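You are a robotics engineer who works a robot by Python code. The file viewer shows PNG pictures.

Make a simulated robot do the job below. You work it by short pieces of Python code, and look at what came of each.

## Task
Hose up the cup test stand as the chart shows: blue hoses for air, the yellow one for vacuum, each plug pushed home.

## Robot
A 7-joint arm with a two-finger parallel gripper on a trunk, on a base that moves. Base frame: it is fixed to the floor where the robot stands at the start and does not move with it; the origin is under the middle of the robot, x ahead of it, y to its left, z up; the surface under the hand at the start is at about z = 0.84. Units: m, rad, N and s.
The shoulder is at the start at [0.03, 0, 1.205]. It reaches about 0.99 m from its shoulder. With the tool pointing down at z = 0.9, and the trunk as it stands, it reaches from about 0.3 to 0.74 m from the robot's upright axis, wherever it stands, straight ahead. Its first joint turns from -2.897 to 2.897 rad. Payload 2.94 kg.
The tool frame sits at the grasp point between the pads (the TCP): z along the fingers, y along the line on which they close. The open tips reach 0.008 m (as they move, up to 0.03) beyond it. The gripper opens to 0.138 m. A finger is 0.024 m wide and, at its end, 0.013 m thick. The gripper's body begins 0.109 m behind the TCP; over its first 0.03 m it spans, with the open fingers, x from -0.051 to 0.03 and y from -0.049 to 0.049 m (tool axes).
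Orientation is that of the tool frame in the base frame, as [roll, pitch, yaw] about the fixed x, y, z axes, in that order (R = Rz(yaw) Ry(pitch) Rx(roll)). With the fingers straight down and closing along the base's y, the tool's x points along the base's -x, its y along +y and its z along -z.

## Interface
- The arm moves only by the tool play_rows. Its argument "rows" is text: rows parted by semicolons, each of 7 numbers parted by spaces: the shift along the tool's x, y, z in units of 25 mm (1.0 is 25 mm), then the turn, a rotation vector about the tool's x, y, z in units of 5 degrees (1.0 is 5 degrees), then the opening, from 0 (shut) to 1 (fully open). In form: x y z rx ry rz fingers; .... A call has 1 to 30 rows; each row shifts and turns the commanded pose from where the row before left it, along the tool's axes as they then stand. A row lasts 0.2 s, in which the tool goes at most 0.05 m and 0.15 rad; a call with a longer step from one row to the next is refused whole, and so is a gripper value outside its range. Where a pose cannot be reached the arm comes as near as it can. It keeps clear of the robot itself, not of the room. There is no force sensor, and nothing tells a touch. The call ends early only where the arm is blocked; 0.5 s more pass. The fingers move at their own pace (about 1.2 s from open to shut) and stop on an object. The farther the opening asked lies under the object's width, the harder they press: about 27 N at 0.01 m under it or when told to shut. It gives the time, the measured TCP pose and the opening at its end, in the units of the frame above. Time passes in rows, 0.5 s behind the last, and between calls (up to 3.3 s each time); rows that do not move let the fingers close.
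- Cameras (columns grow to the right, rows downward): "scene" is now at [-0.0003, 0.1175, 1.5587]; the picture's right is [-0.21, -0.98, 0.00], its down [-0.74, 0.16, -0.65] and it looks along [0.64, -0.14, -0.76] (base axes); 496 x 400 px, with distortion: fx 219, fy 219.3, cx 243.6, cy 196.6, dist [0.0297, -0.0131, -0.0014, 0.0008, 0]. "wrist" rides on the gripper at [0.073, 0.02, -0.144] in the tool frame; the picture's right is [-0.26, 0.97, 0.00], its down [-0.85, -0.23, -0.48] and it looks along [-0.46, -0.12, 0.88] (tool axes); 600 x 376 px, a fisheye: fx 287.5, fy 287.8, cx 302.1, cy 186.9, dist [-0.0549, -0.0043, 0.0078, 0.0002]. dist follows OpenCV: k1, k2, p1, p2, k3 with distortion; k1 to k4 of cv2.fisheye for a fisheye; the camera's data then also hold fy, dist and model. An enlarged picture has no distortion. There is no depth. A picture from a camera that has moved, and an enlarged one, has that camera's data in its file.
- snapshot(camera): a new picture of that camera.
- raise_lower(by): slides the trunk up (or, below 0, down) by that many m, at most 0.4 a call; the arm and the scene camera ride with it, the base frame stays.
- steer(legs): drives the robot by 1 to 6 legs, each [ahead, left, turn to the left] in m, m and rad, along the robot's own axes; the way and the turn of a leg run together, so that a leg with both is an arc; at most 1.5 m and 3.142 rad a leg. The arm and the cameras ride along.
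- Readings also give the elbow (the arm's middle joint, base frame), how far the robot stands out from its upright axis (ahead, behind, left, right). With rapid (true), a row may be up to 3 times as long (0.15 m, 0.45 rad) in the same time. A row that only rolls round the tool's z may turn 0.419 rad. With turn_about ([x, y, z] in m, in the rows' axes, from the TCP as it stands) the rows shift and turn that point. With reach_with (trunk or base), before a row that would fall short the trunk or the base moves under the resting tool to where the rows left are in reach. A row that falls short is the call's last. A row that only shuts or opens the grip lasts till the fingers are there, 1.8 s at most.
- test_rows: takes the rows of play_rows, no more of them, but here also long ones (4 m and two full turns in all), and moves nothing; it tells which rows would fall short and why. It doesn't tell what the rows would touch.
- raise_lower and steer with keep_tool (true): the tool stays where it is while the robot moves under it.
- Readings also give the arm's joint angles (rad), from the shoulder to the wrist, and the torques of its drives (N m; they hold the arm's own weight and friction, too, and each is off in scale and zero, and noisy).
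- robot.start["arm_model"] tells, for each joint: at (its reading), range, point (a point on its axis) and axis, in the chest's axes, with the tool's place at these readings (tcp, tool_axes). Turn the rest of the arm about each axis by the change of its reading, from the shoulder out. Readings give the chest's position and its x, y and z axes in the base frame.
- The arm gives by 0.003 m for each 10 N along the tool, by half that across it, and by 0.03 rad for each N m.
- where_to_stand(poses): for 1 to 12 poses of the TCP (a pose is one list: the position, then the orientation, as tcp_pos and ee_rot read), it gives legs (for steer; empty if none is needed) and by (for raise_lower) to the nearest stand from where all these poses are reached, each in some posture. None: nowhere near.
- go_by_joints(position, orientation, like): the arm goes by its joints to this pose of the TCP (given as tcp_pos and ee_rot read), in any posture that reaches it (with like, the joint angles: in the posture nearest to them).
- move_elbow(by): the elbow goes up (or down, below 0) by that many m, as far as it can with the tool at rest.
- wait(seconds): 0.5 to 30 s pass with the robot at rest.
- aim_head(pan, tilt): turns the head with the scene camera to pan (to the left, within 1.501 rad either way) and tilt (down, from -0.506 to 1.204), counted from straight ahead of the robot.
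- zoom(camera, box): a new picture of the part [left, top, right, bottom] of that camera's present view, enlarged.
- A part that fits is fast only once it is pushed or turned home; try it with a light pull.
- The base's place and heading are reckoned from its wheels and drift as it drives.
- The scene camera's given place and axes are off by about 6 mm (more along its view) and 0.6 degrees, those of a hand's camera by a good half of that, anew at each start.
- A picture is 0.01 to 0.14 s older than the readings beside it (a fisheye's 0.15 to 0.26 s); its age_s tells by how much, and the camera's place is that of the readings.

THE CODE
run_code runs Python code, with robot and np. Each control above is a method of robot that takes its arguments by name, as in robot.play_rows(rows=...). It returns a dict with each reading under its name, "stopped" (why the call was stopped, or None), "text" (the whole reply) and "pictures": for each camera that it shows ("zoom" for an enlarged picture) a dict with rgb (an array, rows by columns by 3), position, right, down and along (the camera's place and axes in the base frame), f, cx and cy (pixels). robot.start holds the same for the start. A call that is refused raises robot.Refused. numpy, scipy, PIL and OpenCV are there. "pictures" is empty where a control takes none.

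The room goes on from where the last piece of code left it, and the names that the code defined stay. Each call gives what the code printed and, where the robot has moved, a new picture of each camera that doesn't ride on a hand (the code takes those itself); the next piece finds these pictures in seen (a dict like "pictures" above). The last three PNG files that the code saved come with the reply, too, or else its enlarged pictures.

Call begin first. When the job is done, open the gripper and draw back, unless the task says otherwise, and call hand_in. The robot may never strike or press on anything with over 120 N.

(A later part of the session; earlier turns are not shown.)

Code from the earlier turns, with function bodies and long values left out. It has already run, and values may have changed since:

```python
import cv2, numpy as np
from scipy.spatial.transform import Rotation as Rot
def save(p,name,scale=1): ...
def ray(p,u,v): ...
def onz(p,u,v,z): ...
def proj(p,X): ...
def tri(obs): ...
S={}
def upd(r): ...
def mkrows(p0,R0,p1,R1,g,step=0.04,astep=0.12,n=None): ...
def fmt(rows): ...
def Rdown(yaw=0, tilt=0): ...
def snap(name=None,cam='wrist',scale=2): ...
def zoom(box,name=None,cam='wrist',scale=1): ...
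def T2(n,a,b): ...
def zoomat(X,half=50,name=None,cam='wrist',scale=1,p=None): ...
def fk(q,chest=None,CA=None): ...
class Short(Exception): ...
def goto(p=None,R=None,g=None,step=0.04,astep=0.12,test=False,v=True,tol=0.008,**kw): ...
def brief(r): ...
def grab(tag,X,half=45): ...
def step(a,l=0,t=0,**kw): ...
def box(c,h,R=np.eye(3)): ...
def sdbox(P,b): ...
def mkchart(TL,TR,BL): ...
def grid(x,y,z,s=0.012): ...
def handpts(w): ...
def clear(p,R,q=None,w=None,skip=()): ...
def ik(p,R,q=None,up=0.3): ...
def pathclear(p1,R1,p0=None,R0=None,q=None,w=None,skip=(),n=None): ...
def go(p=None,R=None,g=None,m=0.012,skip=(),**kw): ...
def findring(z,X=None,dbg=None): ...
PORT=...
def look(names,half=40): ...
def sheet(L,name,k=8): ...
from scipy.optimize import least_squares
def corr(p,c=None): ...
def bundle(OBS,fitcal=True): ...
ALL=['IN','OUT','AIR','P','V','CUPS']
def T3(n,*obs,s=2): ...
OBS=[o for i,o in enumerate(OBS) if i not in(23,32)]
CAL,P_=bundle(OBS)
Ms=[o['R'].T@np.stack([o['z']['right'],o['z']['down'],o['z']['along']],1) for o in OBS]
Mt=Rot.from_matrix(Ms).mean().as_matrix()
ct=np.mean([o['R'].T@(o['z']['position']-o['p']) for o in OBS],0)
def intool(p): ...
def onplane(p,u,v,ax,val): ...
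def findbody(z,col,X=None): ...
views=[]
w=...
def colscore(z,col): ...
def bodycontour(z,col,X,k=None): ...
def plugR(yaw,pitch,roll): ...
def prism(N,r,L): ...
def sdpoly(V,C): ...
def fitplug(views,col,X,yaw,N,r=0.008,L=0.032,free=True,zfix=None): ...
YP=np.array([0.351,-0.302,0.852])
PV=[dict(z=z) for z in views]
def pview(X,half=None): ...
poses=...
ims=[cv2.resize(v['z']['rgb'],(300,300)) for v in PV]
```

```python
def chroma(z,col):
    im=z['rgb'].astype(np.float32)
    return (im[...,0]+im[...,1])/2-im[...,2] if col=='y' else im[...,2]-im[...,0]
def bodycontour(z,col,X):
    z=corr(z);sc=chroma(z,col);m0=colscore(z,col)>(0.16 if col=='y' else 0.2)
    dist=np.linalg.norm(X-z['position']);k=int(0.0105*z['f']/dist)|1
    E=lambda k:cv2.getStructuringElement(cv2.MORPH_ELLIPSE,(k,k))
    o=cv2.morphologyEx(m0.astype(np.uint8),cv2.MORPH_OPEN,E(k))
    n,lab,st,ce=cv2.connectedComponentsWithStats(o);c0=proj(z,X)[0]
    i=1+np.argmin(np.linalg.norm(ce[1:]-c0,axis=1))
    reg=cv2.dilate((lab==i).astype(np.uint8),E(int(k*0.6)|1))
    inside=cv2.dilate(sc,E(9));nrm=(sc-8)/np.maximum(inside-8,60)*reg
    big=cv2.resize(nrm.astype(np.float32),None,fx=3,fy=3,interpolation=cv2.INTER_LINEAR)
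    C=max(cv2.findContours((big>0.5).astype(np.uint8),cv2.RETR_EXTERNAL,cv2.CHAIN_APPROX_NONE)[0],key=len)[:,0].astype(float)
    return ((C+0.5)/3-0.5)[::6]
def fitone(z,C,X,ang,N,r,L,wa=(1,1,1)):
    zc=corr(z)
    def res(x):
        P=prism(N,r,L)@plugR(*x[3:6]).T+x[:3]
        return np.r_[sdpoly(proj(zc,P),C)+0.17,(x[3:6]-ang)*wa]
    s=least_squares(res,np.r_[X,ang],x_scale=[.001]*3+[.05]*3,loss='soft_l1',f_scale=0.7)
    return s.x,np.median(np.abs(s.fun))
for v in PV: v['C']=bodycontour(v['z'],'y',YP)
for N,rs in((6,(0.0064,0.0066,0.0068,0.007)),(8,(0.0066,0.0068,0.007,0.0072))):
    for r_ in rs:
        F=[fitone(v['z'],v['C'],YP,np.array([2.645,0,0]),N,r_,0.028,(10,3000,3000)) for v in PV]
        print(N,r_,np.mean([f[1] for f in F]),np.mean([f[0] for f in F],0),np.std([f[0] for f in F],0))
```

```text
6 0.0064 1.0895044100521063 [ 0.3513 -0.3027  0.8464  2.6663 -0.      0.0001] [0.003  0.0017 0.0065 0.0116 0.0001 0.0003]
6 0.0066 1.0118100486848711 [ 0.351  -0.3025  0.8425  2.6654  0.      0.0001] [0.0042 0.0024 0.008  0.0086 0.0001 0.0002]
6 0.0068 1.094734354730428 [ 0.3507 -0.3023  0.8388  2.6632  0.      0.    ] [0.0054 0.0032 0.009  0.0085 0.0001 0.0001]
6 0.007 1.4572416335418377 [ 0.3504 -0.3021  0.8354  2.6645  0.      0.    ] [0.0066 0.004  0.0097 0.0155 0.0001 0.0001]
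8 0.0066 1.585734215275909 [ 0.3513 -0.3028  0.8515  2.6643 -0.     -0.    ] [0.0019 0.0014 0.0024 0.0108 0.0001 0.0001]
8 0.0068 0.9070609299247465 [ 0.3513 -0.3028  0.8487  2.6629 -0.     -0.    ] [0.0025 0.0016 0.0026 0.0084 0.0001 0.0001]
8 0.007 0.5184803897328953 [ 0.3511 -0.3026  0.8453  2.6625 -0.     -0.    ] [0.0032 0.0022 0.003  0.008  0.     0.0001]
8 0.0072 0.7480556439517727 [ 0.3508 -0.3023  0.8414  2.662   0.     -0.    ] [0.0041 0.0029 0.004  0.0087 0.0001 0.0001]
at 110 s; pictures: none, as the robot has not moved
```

```python
def camvec(z,X):
    zc=corr(z);return np.stack([zc['right'],zc['down'],zc['along']])@(X-zc['position'])
for v in PV:
    x,e=fitone(v['z'],v['C'],YP,np.array([2.66,0,0]),8,0.007,0.028,(10,1000,1000));v['cv']=camvec(v['z'],x[:3]);v['e']=e
PA=np.array([np.cos(-0.0383),np.sin(-0.0383),0]);PL_=np.array([-PA[1],PA[0],0]);UP=np.array([0,0,1.])
def ringcontour(z,X):
    im=z['rgb'].astype(np.float32);sc=im[...,0]-im[...,2]
    m=((sc>25)&(im[...,0]>im[...,1]+4)).astype(np.uint8);m=cv2.morphologyEx(m,cv2.MORPH_CLOSE,np.ones((5,5),np.uint8))
    n,lab,st,ce=cv2.connectedComponentsWithStats(m);c0=proj(corr(z),X)[0]
    i=min([i for i in range(1,n) if st[i,4]>150],key=lambda i:np.linalg.norm(ce[i]-c0))
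    reg=cv2.dilate((lab==i).astype(np.uint8),np.ones((9,9),np.uint8));k=np.ones((9,9),np.uint8)
    hi=cv2.dilate(sc,k);lo=cv2.erode(sc,k);nrm=np.where((hi-lo)>25,(sc-lo)/(hi-lo+1e-6),(sc>20)*1.)*reg
    big=cv2.resize(nrm.astype(np.float32),None,fx=3,fy=3)
    C=max(cv2.findContours((big>0.5).astype(np.uint8),cv2.RETR_EXTERNAL,cv2.CHAIN_APPROX_NONE)[0],key=len)[:,0].astype(float)
    return ((C+0.5)/3-0.5)[::6]
def ringpts(X,Rr,h,n=48):
    a=np.linspace(0,2*np.pi,n,endpoint=False);c=(np.outer(np.cos(a),PL_)+np.outer(np.sin(a),UP))*Rr
    return np.vstack([X+c-PA*0.0003,X+c-PA*h])
def ringdist(z,uv,X,Rr=0.012,h=0.002):
    C=ringcontour(z,X);zc=corr(z);o,d=ray(zc,*uv)
    # use only the flanks, which show the width
    a=proj(zc,np.array([X-PL_*Rr,X+PL_*Rr]));el=cv2.fitEllipse(C.astype(np.float32));ang=np.radians(el[2]+90);ax=np.array([np.cos(ang),np.sin(ang)])
    t=(C-el[0])@ax/(el[1][1]/2);C=C[np.abs(t)>0.93]
    s=least_squares(lambda x:sdpoly(proj(zc,ringpts(o+d*x[0],Rr,h))+x[1]*ax,C)+0.17,[np.linalg.norm(X-o),0],x_scale=[.001,1],loss='soft_l1',f_scale=0.5)
    return s.x[0],np.median(np.abs(s.fun))
for o in OBS:
    o['d'],o['e']=ringdist(o['z'],o['uv'],PORT[o['n']]);print(o['n'],'%.4f %.2f'%(o['d']/np.linalg.norm(PORT[o['n']]-corr(o['z'])['position']),o['e']),end=' | ')
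def bundle2(OBS,PV):
    names=ALL
    def one(z,c,X,v,sd):
        zc=corr(z,c);u=np.stack([zc['right'],zc['down'],zc['along']])@(X-zc['position']);n=v/np.linalg.norm(v);D=np.linalg.norm(u)
        return np.r_[(u-n*(u@n))/np.hypot(0.0006,0.002*abs(D-0.15)),(D-np.linalg.norm(v))/np.hypot(0.0006,sd*D)]
    def res(x):
        c=x[:6];out=[]
        for o in OBS:
            z=o['z'];d=np.array([(o['uv'][0]-z['cx'])/z['f'],(o['uv'][1]-z['cy'])/z['f'],1]);d/=np.linalg.norm(d)
            out.append(one(z,c,x[11+3*names.index(o['n']):][:3],d*o['d']*x[6],0.012 if o['e']<0.5 else 0.1))
        for v in PV: out.append(one(v['z'],c,x[8:11],v['cv']*x[7],0.004))
        return np.r_[np.concatenate(out),x[:3]/0.004,x[3:6]/0.007]
    s=least_squares(res,np.r_[CAL,1,1,YP,np.concatenate([PORT[n] for n in names])],x_scale=0.001,loss='soft_l1',f_scale=2)
    sd=np.sqrt(np.diag(np.linalg.inv(s.jac.T@s.jac)));r=s.fun[:-6].reshape(-1,4)
    print('\ncal',s.x[:6],'sd',sd[:6]);print('lat',np.round(np.linalg.norm(r[:,:3],axis=1),1));print('dep',np.round(r[:,3],1))
    print('ringR',s.x[6]*.012,sd[6]*.012,'plugL',s.x[7]*.028,sd[7]*.028,'plug',s.x[8:11],sd[8:11])
    for i,n in enumerate(names): print(n,s.x[11+3*i:14+3*i],sd[11+3*i:14+3*i])
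    return s.x
X2=bundle2(OBS,PV)
```

```text
IN 1.0603 0.49 | AIR 1.0624 0.39 | IN 1.0636 0.58 | OUT 1.0591 0.42 | IN 1.0555 0.45 | AIR 1.0628 0.51 | IN 1.0547 0.32 | OUT 1.0519 0.43 | IN 1.0593 0.64 | OUT 1.0563 0.31 | AIR 1.0611 0.41 | IN 1.0643 0.49 | AIR 1.0670 0.41 | IN 1.0664 0.66 | OUT 1.0581 0.38 | AIR 1.0670 0.21 | P 0.1779 0.13 | V 1.0760 1.59 | P 1.0672 0.40 | CUPS 1.0679 0.49 | CUPS 1.0758 0.58 | P 1.0645 0.74 | CUPS 1.0681 0.74 | V 0.9737 1.75 | CUPS 1.0719 0.63 | AIR 1.0756 0.60 | V 1.0483 0.85 | CUPS 1.0656 0.72 | AIR 1.0676 0.36 | V 1.0441 0.77 | CUPS 1.0670 0.54 | CUPS 1.0650 3.76 | 
cal [ 0.001   0.0023 -0.0009  0.0042 -0.0039 -0.0015] sd [0.0006 0.0007 0.0009 0.002  0.0022 0.0012]
lat [1.6 0.6 1.9 1.2 1.9 1.7 1.8 0.8 0.4 0.8 0.4 2.2 2.  1.1 1.1 0.6 0.2 1.2
 1.1 1.5 3.3 1.2 2.6 1.3 2.6 1.4 3.3 3.9 1.1 1.3 1.2 2.6 0.7 1.9 2.  2.2
 1.2 1.  1.6 0.3 0.5 1.  0.2 0.3 1.5 2.5 0.6 1.3]
dep [ 0.2  0.  -0.   0.2  0.3 -0.   0.4  0.6  0.   0.5  0.1 -0.3 -0.5 -0.1
  0.2 -0.5 68.9 -0.2 -0.6 -0.4 -0.1 -0.  -0.   0.8 -0.1 -0.2  0.1 -0.
 -0.7  0.1 -0.  -0.   1.5 -0.3  0.5  0.7  0.9 -4.7  2.   0.3 -3.4 -8.9
 -1.6 -1.   2.4  0.7  0.6  0.4]
ringR 0.011320949801837218 4.278685682776603e-05 plugL 0.02736982510931667 9.31721006942047e-05 plug [ 0.3512 -0.3027  0.8495] [0.0002 0.0002 0.0008]
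IN [0.7119 0.3532 0.8872] [0.0007 0.0005 0.0011]
OUT [0.7092 0.2808 0.8859] [0.0008 0.0008 0.0013]
AIR [0.7036 0.1376 0.887 ] [0.0005 0.0008 0.001 ]
P [ 0.699  -0.0071  0.8859] [0.0008 0.0011 0.0016]
V [ 0.6966 -0.0778  0.8837] [0.001  0.0008 0.0021]
CUPS [ 0.689 -0.232  0.888] [0.0006 0.0004 0.0012]
at 110 s; pictures: none, as the robot has not moved
```

```python
CAL=X2[:6].copy();YP=X2[8:11].copy()
for i,n in enumerate(ALL): PORT[n]=X2[11+3*i:14+3*i].copy();PORT[n][2]=0.8865
print(intool(w)['position'])
def grip(g,n=1):
    S['g']=g;r=upd(robot.play_rows(rows='; '.join(['0 0 0 0 0 0 %.4f'%g]*n)));return r
grip(0.2);print(S['w'])
zf=zoom([255,120,345,210],'a.png',scale=2)
grip(0.8);print(S['w'])
zg1=zoom([180,160,250,230]);zg2=zoom([365,115,435,185]);save(np.hstack([zg1['rgb'],zg2['rgb']]),'b.png',1.5)
```

```text
[ 0.0709  0.0203 -0.1464]
0.0278
0.1104
at 112 s; pictures: scene, a.png, b.png
```

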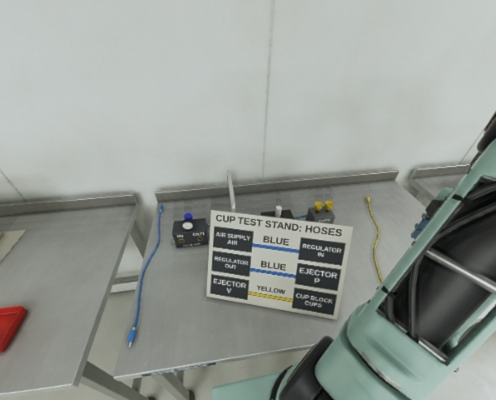

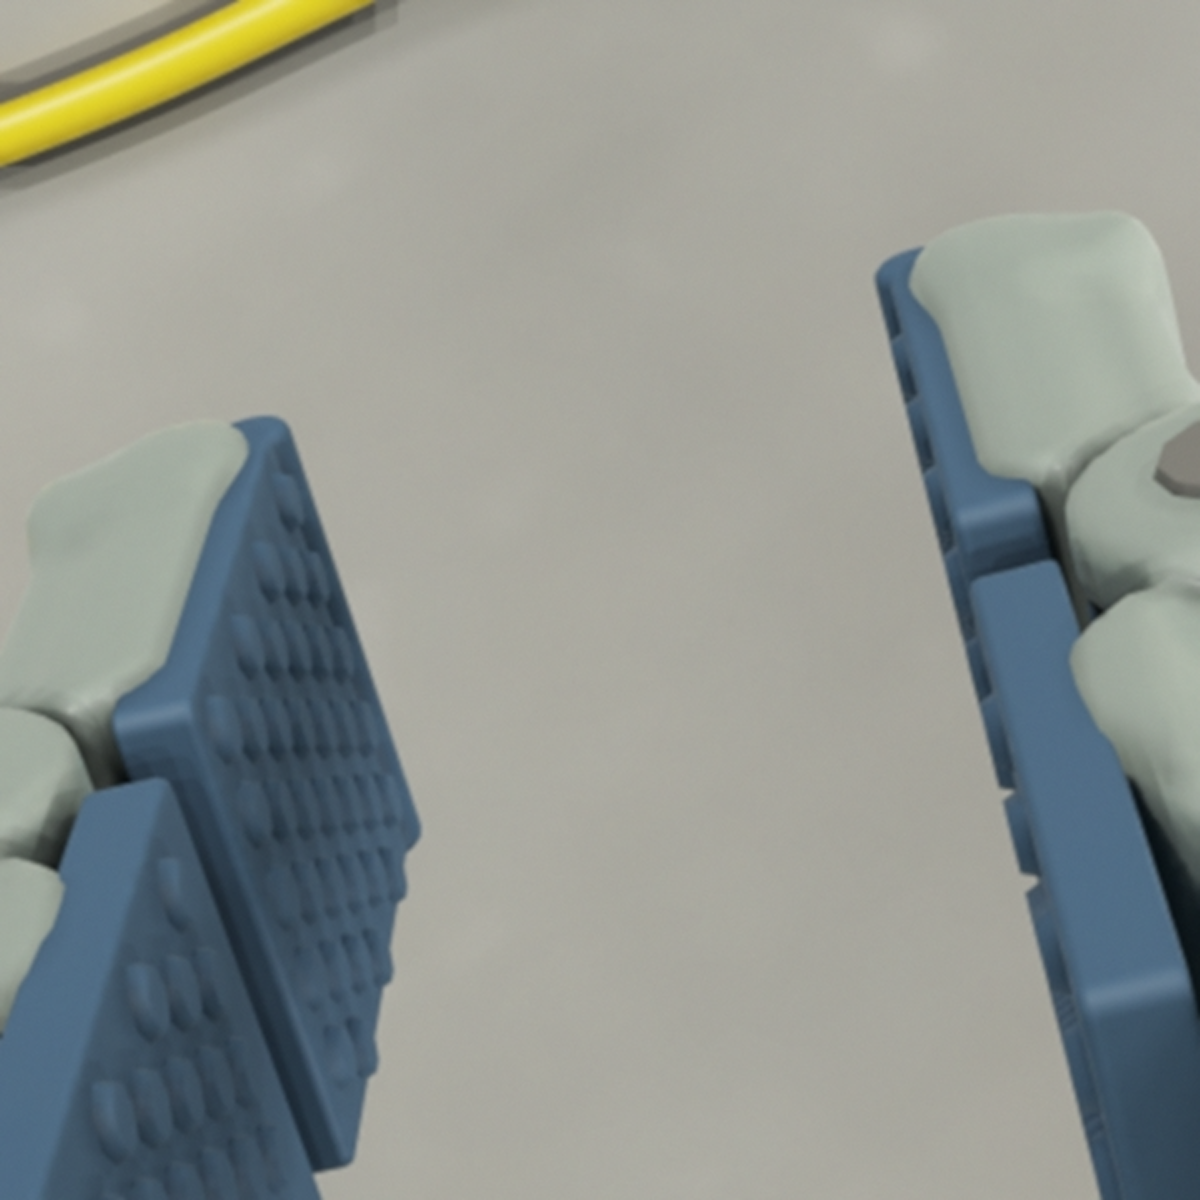

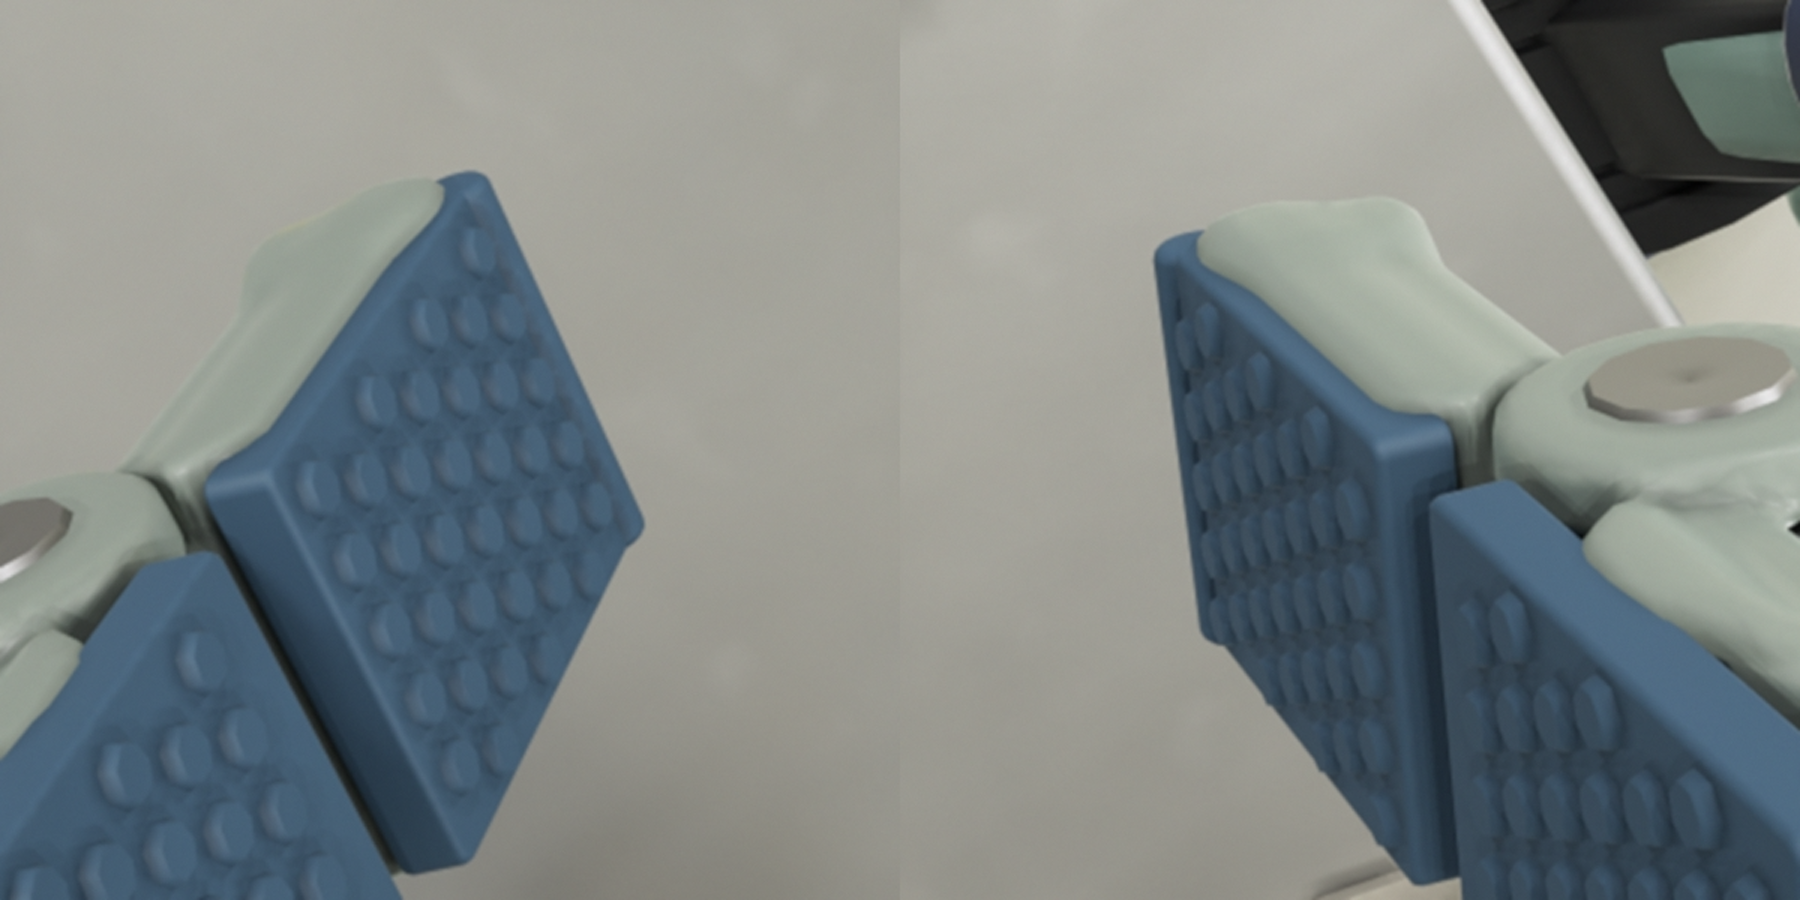

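```python
def pair(za,a,sa,zb,b,sb,w):
    # same corner on both fingers: same x,z; y apart by w
    o,d1=ray(intool(za),a[0]/sa-.25,a[1]/sa-.25);o,d2=ray(intool(zb),b[0]/sb-.25,b[1]/sb-.25)
    t=np.linalg.lstsq(np.stack([-d1,d2],1),np.array([0,w,0]),rcond=None)[0];print(o+d1*t[0],o+d2*t[1])
pair(zg1,(486,170),1.5,zg2,(1153-900,245),1.5,0.1104+0.001)
pair(zg1,(647,530),1.5,zg2,(1203-900,641),1.5,0.1104+0.001)
pair(zg1,(270,472),1.5,zg2,(1378-900,445),1.5,0.1104+0.001)
pair(zg1,(468,862),1.5,zg2,(1413-900,884),1.5,0.1104+0.001)
pair(zf,(285,414),2,zf,(873,262),2,0.0278+0.001)
pair(zf,(190,708),2,zf,(955,515),2,0.0278+0.001)
for uv,x in(((285,414),.012),((424,838),-.012)): print(onplane(intool(zf),uv[0]/2,uv[1]/2,0,x))
```

```text
[ 0.012  -0.0551  0.0177] [0.0117 0.0563 0.0175]
[-0.0122 -0.0553  0.0174] [-0.0126  0.0561  0.0172]
[ 0.0133 -0.0545 -0.0181] [ 0.0129  0.0569 -0.0183]
[-0.0097 -0.0548 -0.018 ] [-0.0099  0.0566 -0.0181]
[ 0.0142 -0.013   0.0206] [0.0142 0.0158 0.0206]
[ 0.0189 -0.0112 -0.0229] [ 0.019   0.0176 -0.0228]
[ 0.012  -0.0142  0.0269]
[-0.012  -0.0142  0.0261]
at 112 s; pictures: none, as the robot has not moved
```

```python
ZT=0.8425;ZG=ZT+0.029
yawp=2.662
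go([YP[0],YP[1],0.95],Rdown(yawp-np.pi),g=0.25)
go([YP[0],YP[1],0.895],Rdown(yawp-np.pi))
w=snap();z=zoomat(YP,45,'a.png',p=w)
C=bodycontour(z,'y',YP);x,e=fitone(z,C,YP,np.array([yawp,0,0]),8,0.00685,0.0274,(10,1000,1000));print(x,e,'in tool',S['R'].T@(x[:3]-S['p']))
```

```text
t 115.3 p [ 0.3497 -0.3032  0.9507] rot [-3.138 -0.007  2.665] w 0.0342 elb [0.2934, -0.0849, 1.4927] q [0.806, 0.569, -0.34, 2.021, 0.312, 0.606, -0.874] 
t 116.2 p [ 0.3506 -0.3024  0.898 ] rot [ 3.14  -0.001  2.668] w 0.0342 elb [0.3083, -0.1164, 1.4646] q [0.867, 0.688, -0.267, 2.019, 0.372, 0.482, -0.929] 
[ 0.352  -0.3034  0.848   2.6672  0.0003  0.0001] 0.16027176222783793 in tool [-0.0018 -0.0004  0.05  ]
at 116 s; pictures: scene, a.png
```

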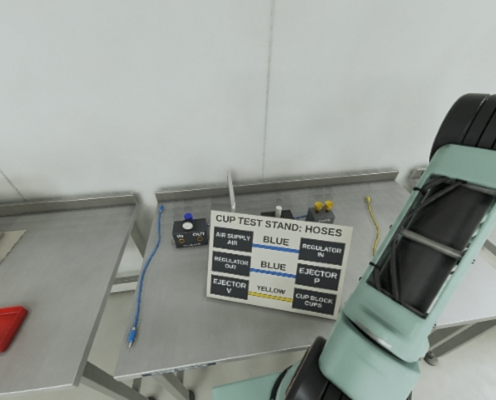

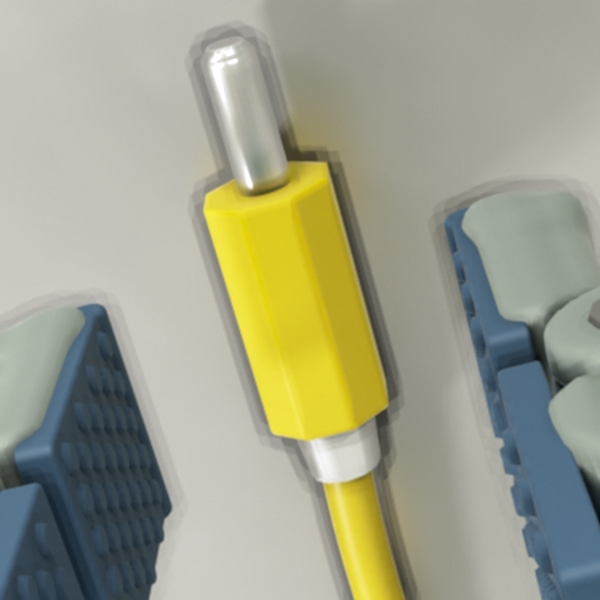

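```python
def rel(d=(0,0,0),rv=(0,0,0),n=None,step=0.02,v=True,about=None,base=False):
    d=np.array(d,float);rv=np.array(rv,float)
    if base: d=S['R'].T@d;rv=S['R'].T@rv
    n=n or max(1,int(np.ceil(max(np.linalg.norm(d)/step,np.linalg.norm(rv)/0.1))))
    rows=mkrows(np.zeros(3),np.eye(3),d,Rot.from_rotvec(rv).as_matrix(),S['g'],n=n)
    kw={} if about is None else dict(turn_about=[float(a) for a in about])
    r=upd(robot.play_rows(rows=fmt(rows),**kw))
    if v: brief(r)
    if r['stopped'] or 'short' in r['text'] or 'out of reach' in r['text']: print(r['text']);raise Short('rel')
    return r
rel([-0.001,-0.0004,0.027],step=0.01)
z0=zoomat(YP,45)
grip(0);brief(S['r'])
z1=zoomat(YP,45)
rel([0,0,-0.03],step=0.01)
z2=zoomat(S['p']+S['R']@[0,0,0.022],45)
save(np.hstack([z0['rgb'],z1['rgb'],z2['rgb']]),'a.png')
```

```text
t 117.0 p [ 0.3519 -0.3023  0.8689] rot [ 3.14  -0.001  2.668] w 0.0342 elb [0.3136, -0.1316, 1.447] q [0.894, 0.75, -0.232, 2.007, 0.393, 0.428, -0.946] 
t 117.7 p [ 0.3515 -0.3029  0.8689] rot [ 3.14  -0.001  2.668] w 0.0139 elb [0.3136, -0.1316, 1.447] q [0.892, 0.752, -0.232, 2.005, 0.393, 0.428, -0.944] 
t 118.8 p [ 0.3542 -0.3012  0.898 ] rot [ 3.14  -0.001  2.668] w 0.0139 elb [0.3065, -0.1173, 1.4684] q [0.864, 0.682, -0.267, 2.019, 0.365, 0.487, -0.918]
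at 119 s; pictures: scene, a.png
```

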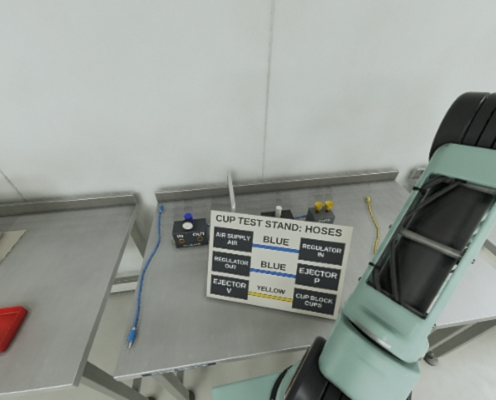

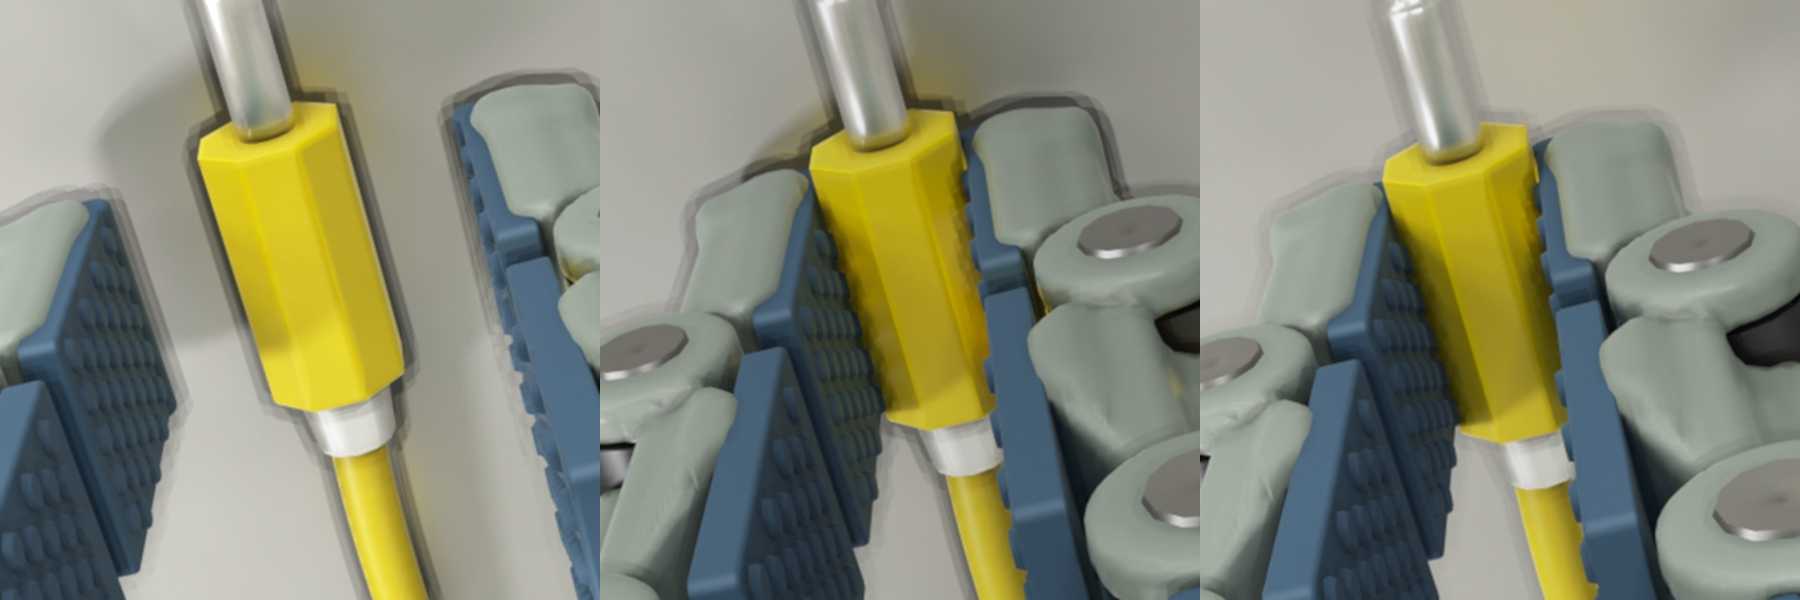

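```python
go([0.37,-0.31,1.0],Rdown(-0.9))
go([0.44,-0.31,1.0],Rdown(-1.9))
w=snap('a.png')
s=snap('b.png','scene')
```

```text
t 120.0 p [ 0.3676 -0.3107  1.0015] rot [-3.14   0.008  2.237] w 0.0139 elb [0.2953, -0.0559, 1.5044] q [0.67, 0.506, -0.487, 1.962, 0.342, 0.745, -0.449] 
t 122.3 p [ 0.4393 -0.3114  1.    ] rot [ 3.14  -0.002  1.243] w 0.0139 elb [0.3617, -0.0346, 1.4768] q [0.419, 0.658, -0.684, 1.808, 0.534, 0.866, 0.546]
at 122 s; pictures: scene, a.png, b.png
```

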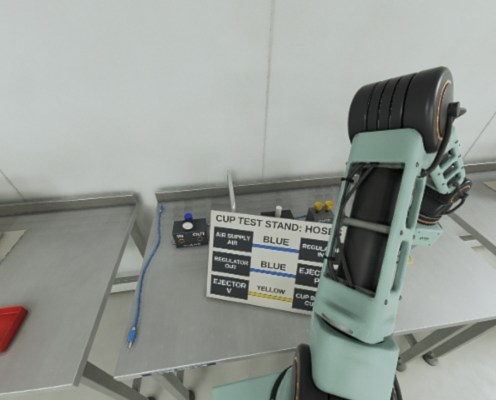

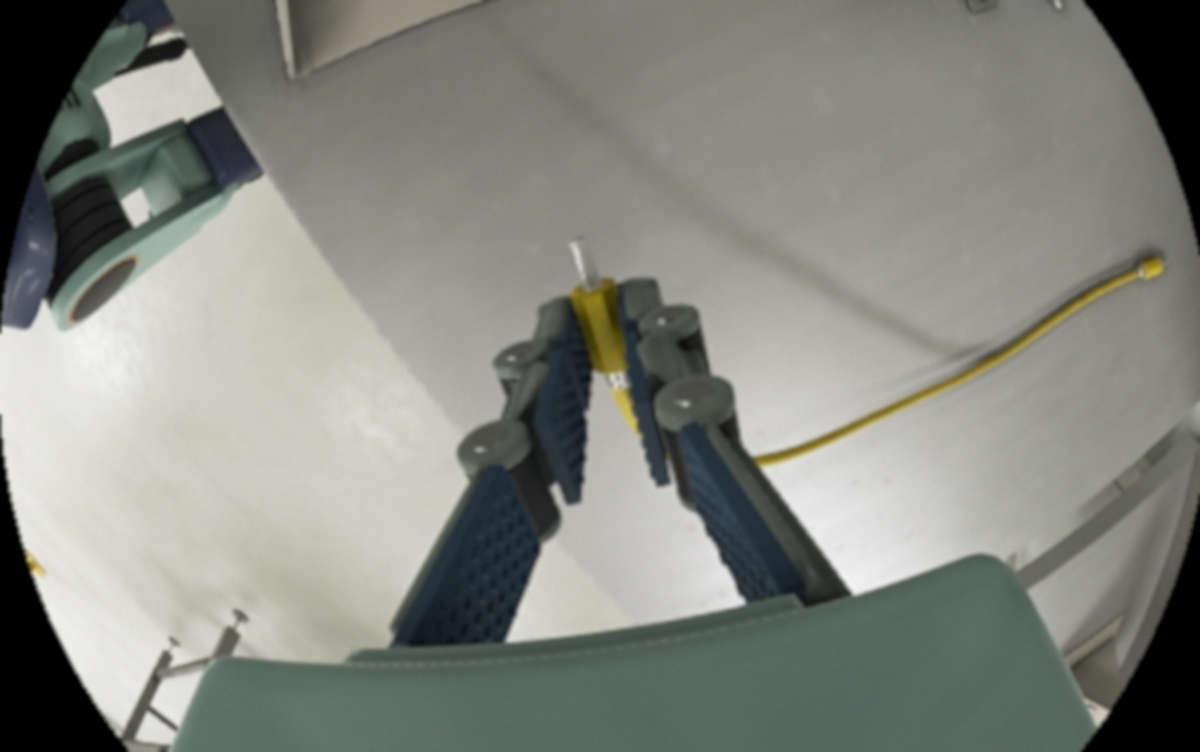

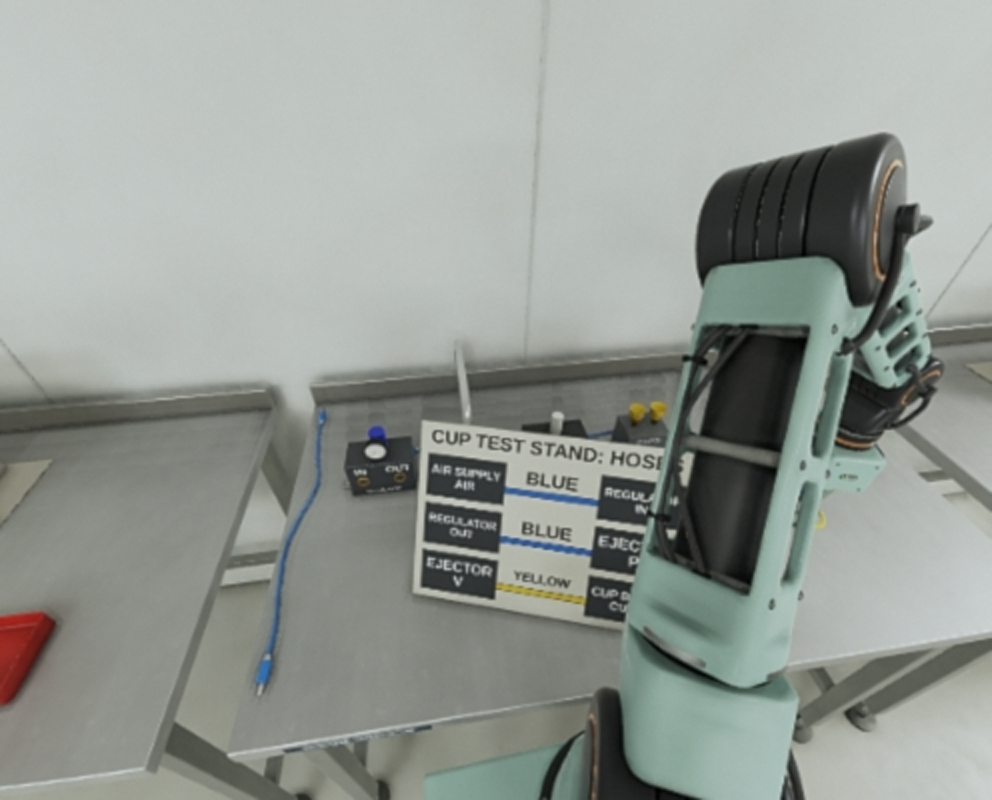

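```python
go([0.48,-0.29,0.95],Rdown(-2.3))
go([0.48,-0.29,0.8735],Rdown(-2.3),m=0.0,step=0.02)
w=snap('a.png')
grip(0.22)
w=snap('b.png')
go([0.48,-0.29,0.96],Rdown(-2.3),m=-0.003)
w=snap('c.png')
```

```text
t 123.6 p [ 0.4808 -0.2889  0.9469] rot [-3.138 -0.002  0.843] w 0.0139 elb [0.4022, -0.0291, 1.4417] q [0.326, 0.796, -0.7, 1.785, 0.681, 0.824, 0.941] 
t 124.9 p [ 0.4785 -0.2914  0.8748] rot [3.138 0.    0.834] w 0.0139 elb [0.4232, -0.05, 1.4015] q [0.389, 0.93, -0.613, 1.782, 0.805, 0.693, 0.853] 
t 126.5 p [ 0.4815 -0.2927  0.9596] rot [-3.141  0.005  0.843] w 0.0307 elb [0.4019, -0.0194, 1.4431] q [0.305, 0.785, -0.731, 1.777, 0.674, 0.848, 0.948]
at 126 s; pictures: scene, a.png, b.png, c.png
```

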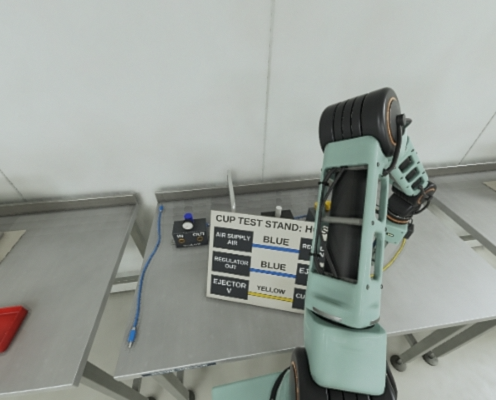

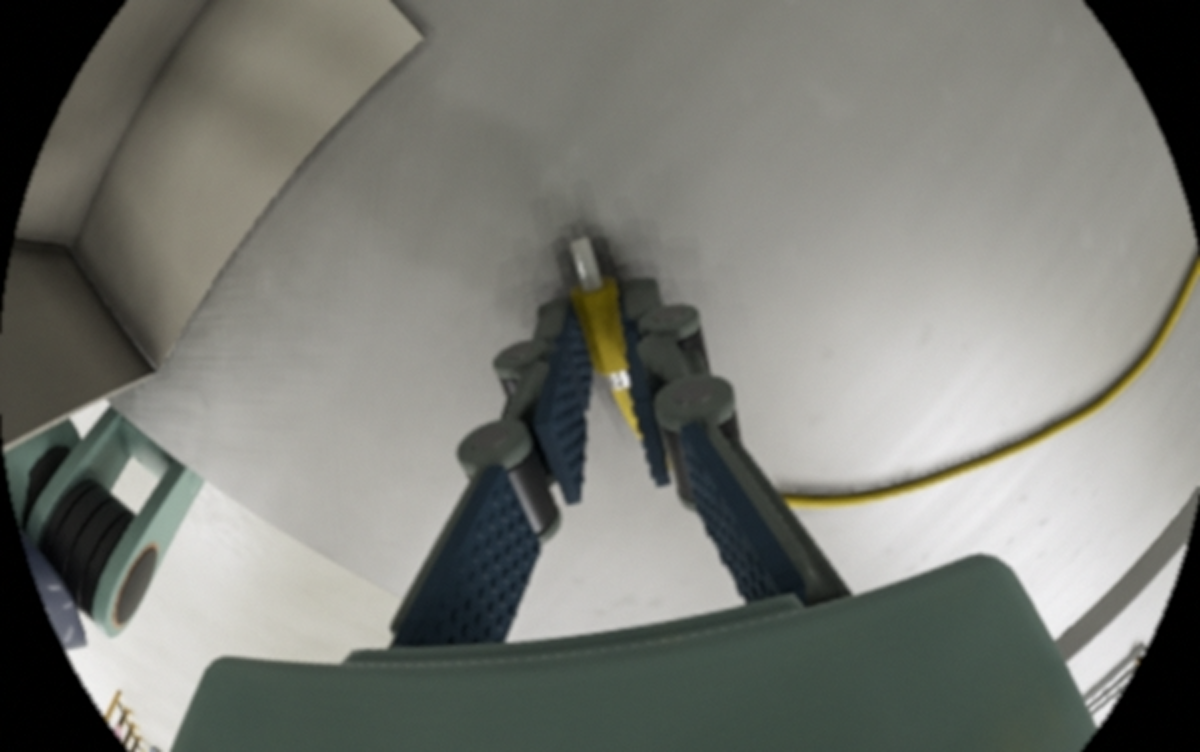

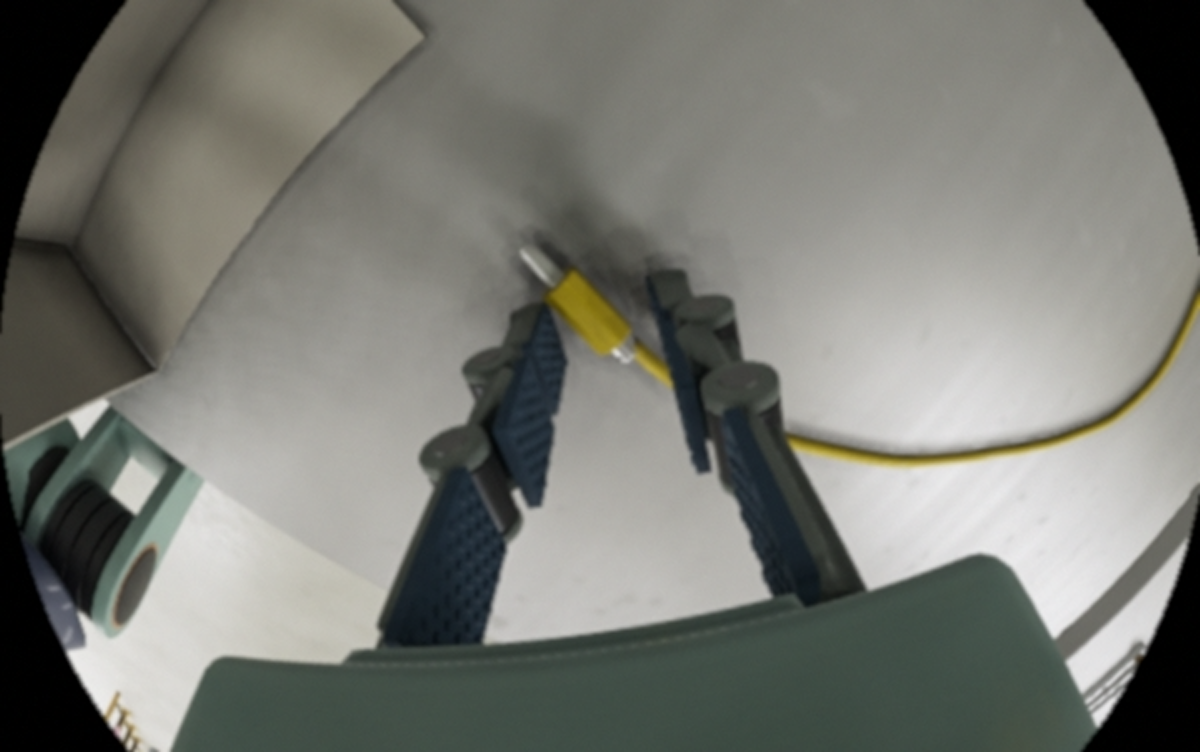

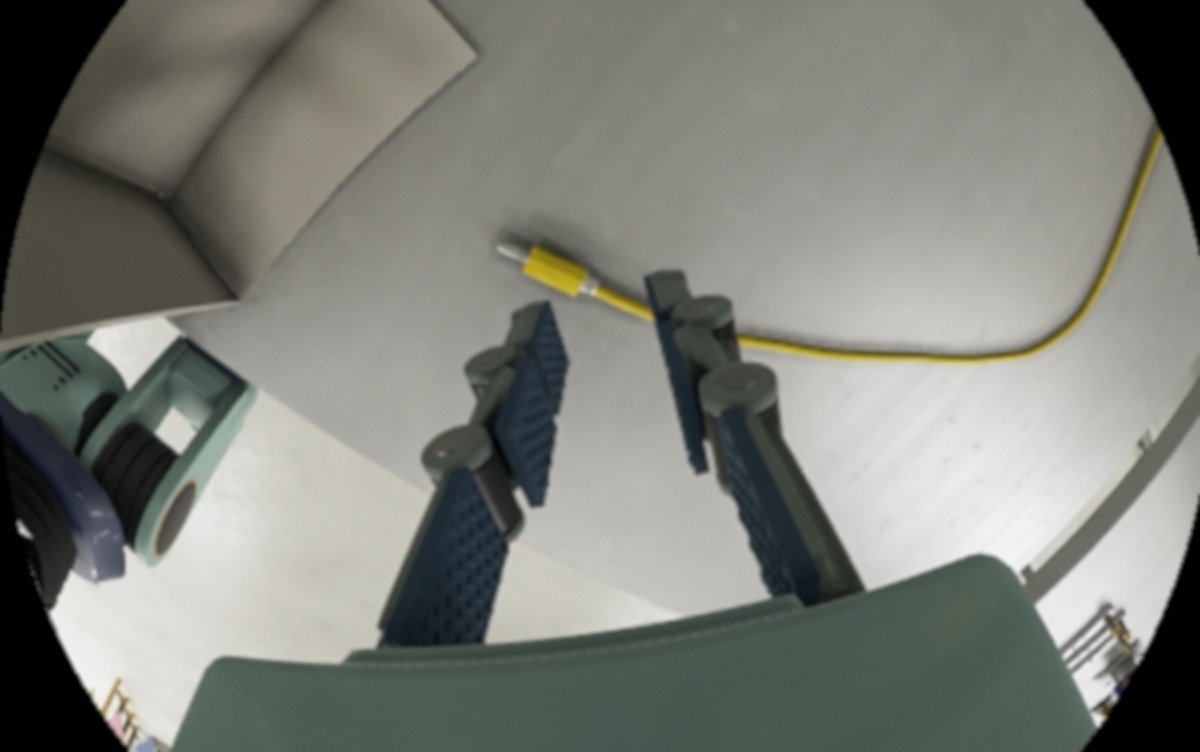

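```python
PR,PLEN=0.00685,0.0274
def locate(X,yaw,col,name=None,zp=None):
    X=np.array(X,float);z=pview(X);C=bodycontour(z,col,X);zc=corr(z)
    Q=np.array([onz(zc,u,v,X[2]) for u,v in C]);c=Q.mean(0);ev=np.linalg.svd((Q-c)[:,:2])[2][0];a=np.arctan2(ev[1],ev[0])
    a=yaw+((a-yaw+np.pi/2)%np.pi-np.pi/2)
    best=min([fitone(z,C,c,np.array([a,0,r0]),8,PR,PLEN,(3,30,3)) for r0 in(0,0.3,-0.3)],key=lambda t:t[1]);x,e=best
    o=zc['position'];xz=o+(x[:3]-o)*((zp or ZT+0.007)-o[2])/(x[2]-o[2])
    if name:
        im=z['rgb'].copy()
        for u,v in proj(zc,prism(8,PR,PLEN)@plugR(*x[3:]).T+x[:3]): cv2.circle(im,(int(round(u)),int(round(v))),2,(255,0,0),-1)
        save(im,name)
    print('plug',x,'e %.2f'%e,'on table',xz,'tool',S['R'].T@(x[:3]-S['p']))
    return x,xz
X=onz(corr(w),555/2,272/2,0.8495);print(X)
go([0.47,-0.34,1.02],Rdown(-2.3))
go([0.47,-0.36,1.02],Rdown(-0.3),astep=0.14)
go([0.47,-0.34,1.0],Rdown(1.7),astep=0.14)
go([X[0],X[1]-0.01,0.93],Rdown(1.7),g=0.25)
x,X=locate(X,1.7,'y','a.png')
w=snap('b.png')
```

```text
[ 0.4592 -0.2777  0.8495]
t 127.3 p [ 0.4693 -0.3382  1.0192] rot [-3.134 -0.004  0.845] w 0.0307 elb [0.3872, -0.0391, 1.4506] q [0.386, 0.754, -0.78, 1.628, 0.602, 1.023, 0.944] 
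t 130.6 p [ 0.4699 -0.3583  1.0223] rot [-3.14   0.     2.846] w 0.0307 elb [0.3295, -0.0898, 1.4671] q [0.71, 0.668, -0.333, 1.564, 0.25, 0.951, -0.82] 
t 134.0 p [ 0.4715 -0.3408  0.999 ] rot [ 3.141 -0.004 -1.444] w 0.0307 elb [0.2796, -0.1244, 1.4741] q [1.031, 0.648, 0.152, 1.641, -0.124, 0.859, -2.522] 
t 135.1 p [ 0.4587 -0.2883  0.9286] rot [-3.139  0.002 -1.446] w 0.0346 elb [0.2927, -0.1226, 1.4645] q [0.977, 0.677, 0.126, 1.852, -0.129, 0.621, -2.466] 
plug [ 0.4589 -0.2757  0.8497  1.7115 -0.2894 -0.0049] e 0.57 on table [ 0.4589 -0.2757  0.8495] tool [-0.0123 -0.0016  0.079 ]
at 135 s; pictures: scene, a.png, b.png
```

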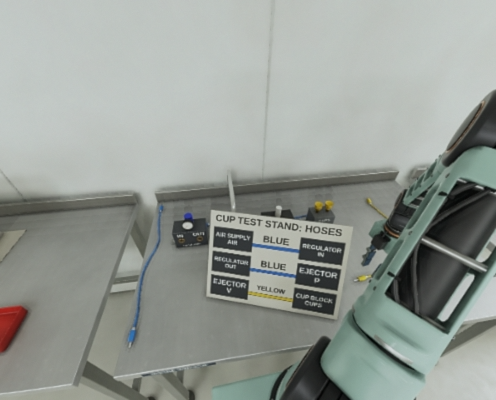

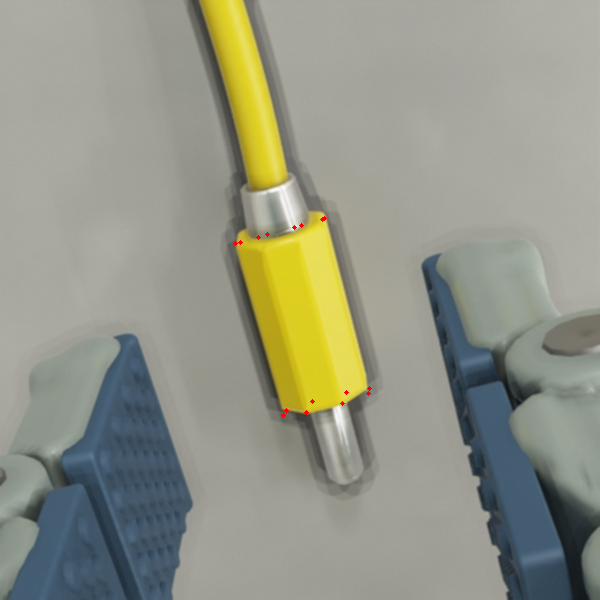

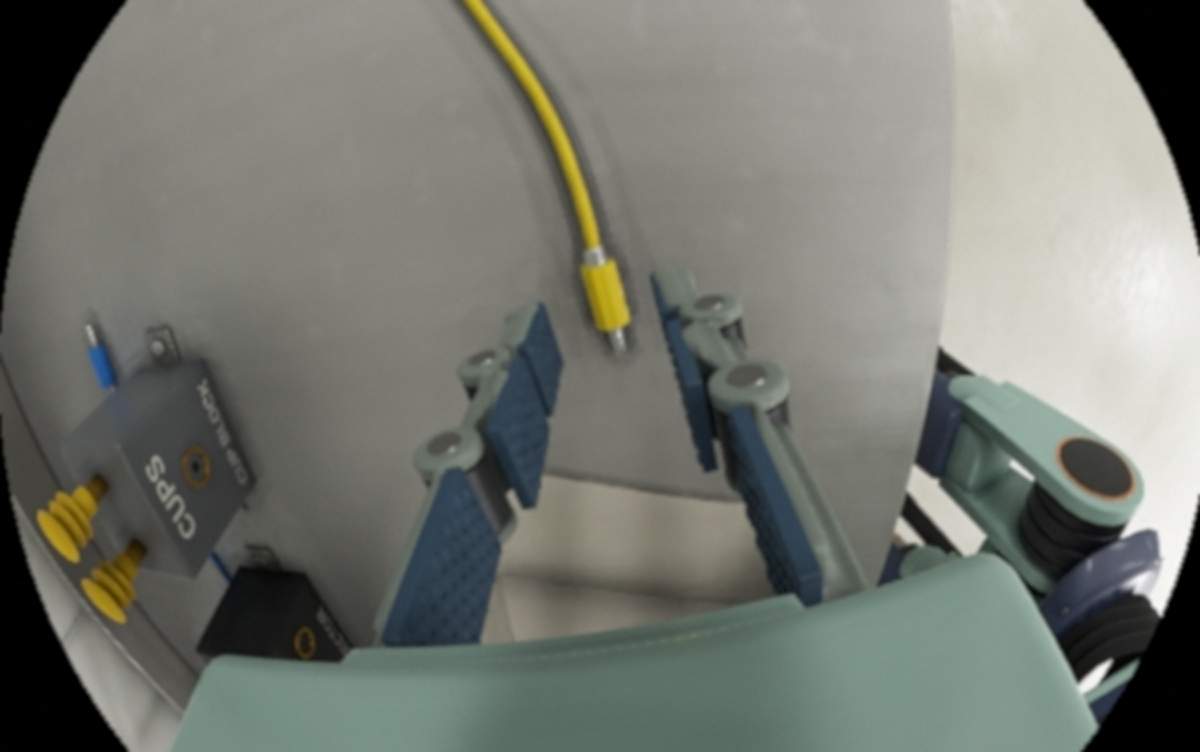

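```python
def cyl(x0,x1,r0,r1,n=24):
    a=np.linspace(0,2*np.pi,n,endpoint=False)
    return np.vstack([np.stack([np.full(n,x),r*np.cos(a),r*np.sin(a)],1) for x,r in((x0,r0),(x1,r1))])
FER=cyl(-PLEN/2,-PLEN/2-0.007,0.0056,0.005);NOSE=cyl(PLEN/2,PLEN/2+0.016,0.0036,0.0036)
def locate(X,yaw,col,name=None,zp=None,wp=1000,v=True,z=None):
    X=np.array(X,float);z=z or pview(X);C=bodycontour(z,col,X);zc=corr(z)
    Q=np.array([onz(zc,u,v_,X[2]) for u,v_ in C]);c=Q.mean(0);ev=np.linalg.svd((Q-c)[:,:2])[2][0];a=np.arctan2(ev[1],ev[0])
    a=yaw+((a-yaw+np.pi/2)%np.pi-np.pi/2)
    x,e=fitone(z,C,c,np.array([a,0,0]),8,PR,PLEN,(3,1000,100))
    Rp=plugR(*x[3:]);behind=(Rp[:,0]@(x[:3]-zc['position']))>0
    keep=sdpoly(proj(zc,(FER if behind else NOSE)@Rp.T+x[:3]),C)>2
    x,e=min([fitone(z,C[keep],x[:3],np.array([x[3],0,r0]),8,PR,PLEN,(3,wp,3)) for r0 in(0,0.3,-0.3)],key=lambda t:t[1])
    o=zc['position'];xz=o+(x[:3]-o)*((zp or ZT+0.007)-o[2])/(x[2]-o[2])
    if name:
        im=z['rgb'].copy()
        for u,v_ in proj(zc,prism(8,PR,PLEN)@plugR(*x[3:]).T+x[:3]): cv2.circle(im,(int(round(u)),int(round(v_))),2,(255,0,0),-1)
        save(im,name)
    if v: print('plug',x,'e %.2f'%e,'on table',xz,'tool',S['R'].T@(x[:3]-S['p']))
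    S['z']=z
    return x,xz
x,X=locate(X,1.7,'y')
d=np.array([np.cos(x[3]),np.sin(x[3]),0])
go(np.r_[(X-0.006*d)[:2],0.89],Rdown(x[3]))
x,X=locate(X,x[3],'y','a.png')
```

```text
plug [ 0.459  -0.2761  0.8487  1.6837 -0.      0.0123] e 0.10 on table [ 0.459  -0.2764  0.8495] tool [-0.0119 -0.0017  0.08  ]
t 135.7 p [ 0.457  -0.2821  0.8901] rot [-3.14   0.004 -1.455] w 0.0346 elb [0.3093, -0.1407, 1.4461] q [0.962, 0.756, 0.113, 1.857, -0.143, 0.541, -2.438] 
plug [ 0.4581 -0.2774  0.8463  1.6844 -0.      0.0162] e 0.10 on table [ 0.4579 -0.2787  0.8495] tool [-0.0044 -0.0016  0.0438]
at 136 s; pictures: scene, a.png
```

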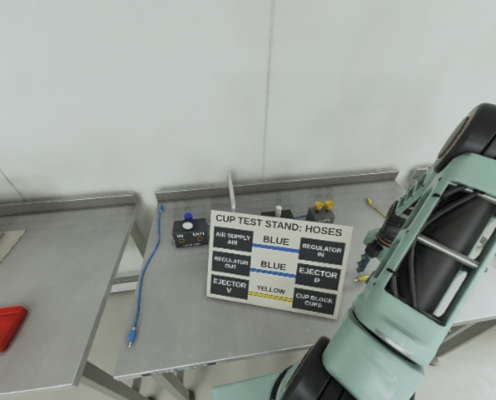

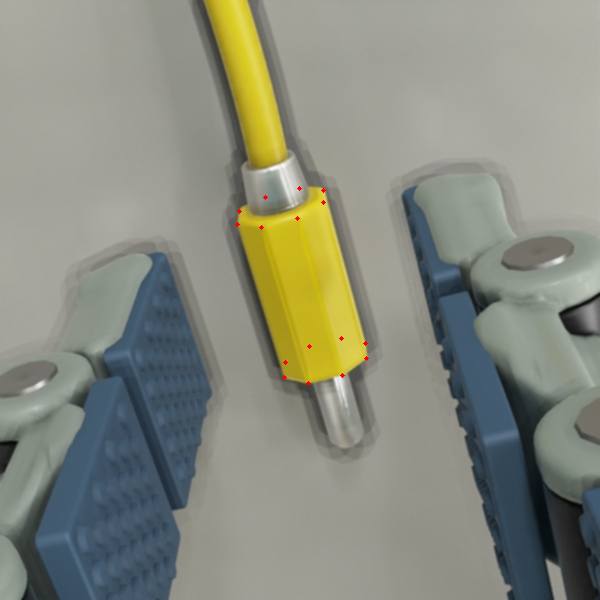

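```python
def ptool():
    x,_=locate(X,1.69,'y',v=False);return S['R'].T@(x[:3]-S['p']),x
a,_=ptool()
for d_ in [(0,0,0),(0.001,0,0),(0.001,0,0),(0,-0.001,0),(0,0,0.001),(0,0,0.001),(-0.0005,0,0),(-0.0005,0,0),(0,0.0005,0),(0,0,-0.005),(0.005,0,0),(-0.005,0,0),(0,0,0.005),(0,0,0)]:
    p0=S['p'].copy();rel(d_,v=False);b,x=ptool()
    print(np.array(d_)*1000,'seen',np.round((a-b)*1000,2),'read',np.round(S['R'].T@(S['p']-p0)*1000,1),'yaw rel %.4f'%(x[3]-S['r']['ee_rot'][2]-np.pi),S['r']['ee_rot']);a=b
print(a)
```

```text
[0 0 0] seen [0.32 1.46 0.57] read [ 0.4 -0.3  0.1] yaw rel -0.0026 [-3.14, 0.004, -1.455]
[1. 0. 0.] seen [ 0.18 -2.19  0.23] read [ 0.9 -2.5  0.2] yaw rel -0.0021 [-3.14, 0.004, -1.455]
[1. 0. 0.] seen [ 0.83 -1.24  0.6 ] read [ 0.6  0.5 -1.1] yaw rel -0.0010 [-3.14, 0.004, -1.455]
[ 0. -1.  0.] seen [ 1.6   1.06 -1.34] read [ 0.  -1.2  0.6] yaw rel -0.0025 [-3.14, 0.004, -1.455]
[0. 0. 1.] seen [-0.04 -1.72 -1.55] read [ 0.8 -0.3 -0.9] yaw rel -0.0013 [-3.14, 0.004, -1.455]
[0. 0. 1.] seen [-0.65 -0.1   2.42] read [-1.2 -0.   1.9] yaw rel -0.0037 [-3.14, 0.004, -1.455]
[-0.5  0.   0. ] seen [ 0.05 -0.07  1.15] read [ 0.1  0.  -0. ] yaw rel -0.0038 [-3.138, 0.004, -1.455]
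[-0.5  0.   0. ] seen [-1.24 -0.07 -1.2 ] read [-1.5 -0.4  0. ] yaw rel -0.0038 [-3.138, 0.004, -1.455]
[0.  0.5 0. ] seen [2.43 0.63 2.99] read [1.9 0.6 1.3] yaw rel -0.0010 [-3.138, 0.002, -1.455]
[ 0.  0. -5.] seen [-1.54  0.05 -6.18] read [-1.2 -0.1 -7. ] yaw rel -0.0027 [-3.138, 0.002, -1.455]
[5. 0. 0.] seen [ 3.8  -0.39 -2.7 ] read [ 4.3  0.2 -1. ] yaw rel -0.0009 [-3.138, 0.004, -1.455]
[-5.  0.  0.] seen [-4.88  0.22  2.19] read [-5.1  0.2  1.4] yaw rel -0.0012 [-3.14, 0.002, -1.455]
[0. 0. 5.] seen [1.33 1.27 3.92] read [1.  0.  6.1] yaw rel -0.0016 [-3.14, 0.004, -1.455]
[0 0 0] seen [ 0.31 -0.28  1.64] read [-0.1 -0.  -0.1] yaw rel -0.0017 [-3.14, 0.004, -1.455]
[-0.0067 -0.0002  0.0407]
at 142 s; pictures: scene, 338_zoom.png, 341_zoom.png, 344_zoom.png
```

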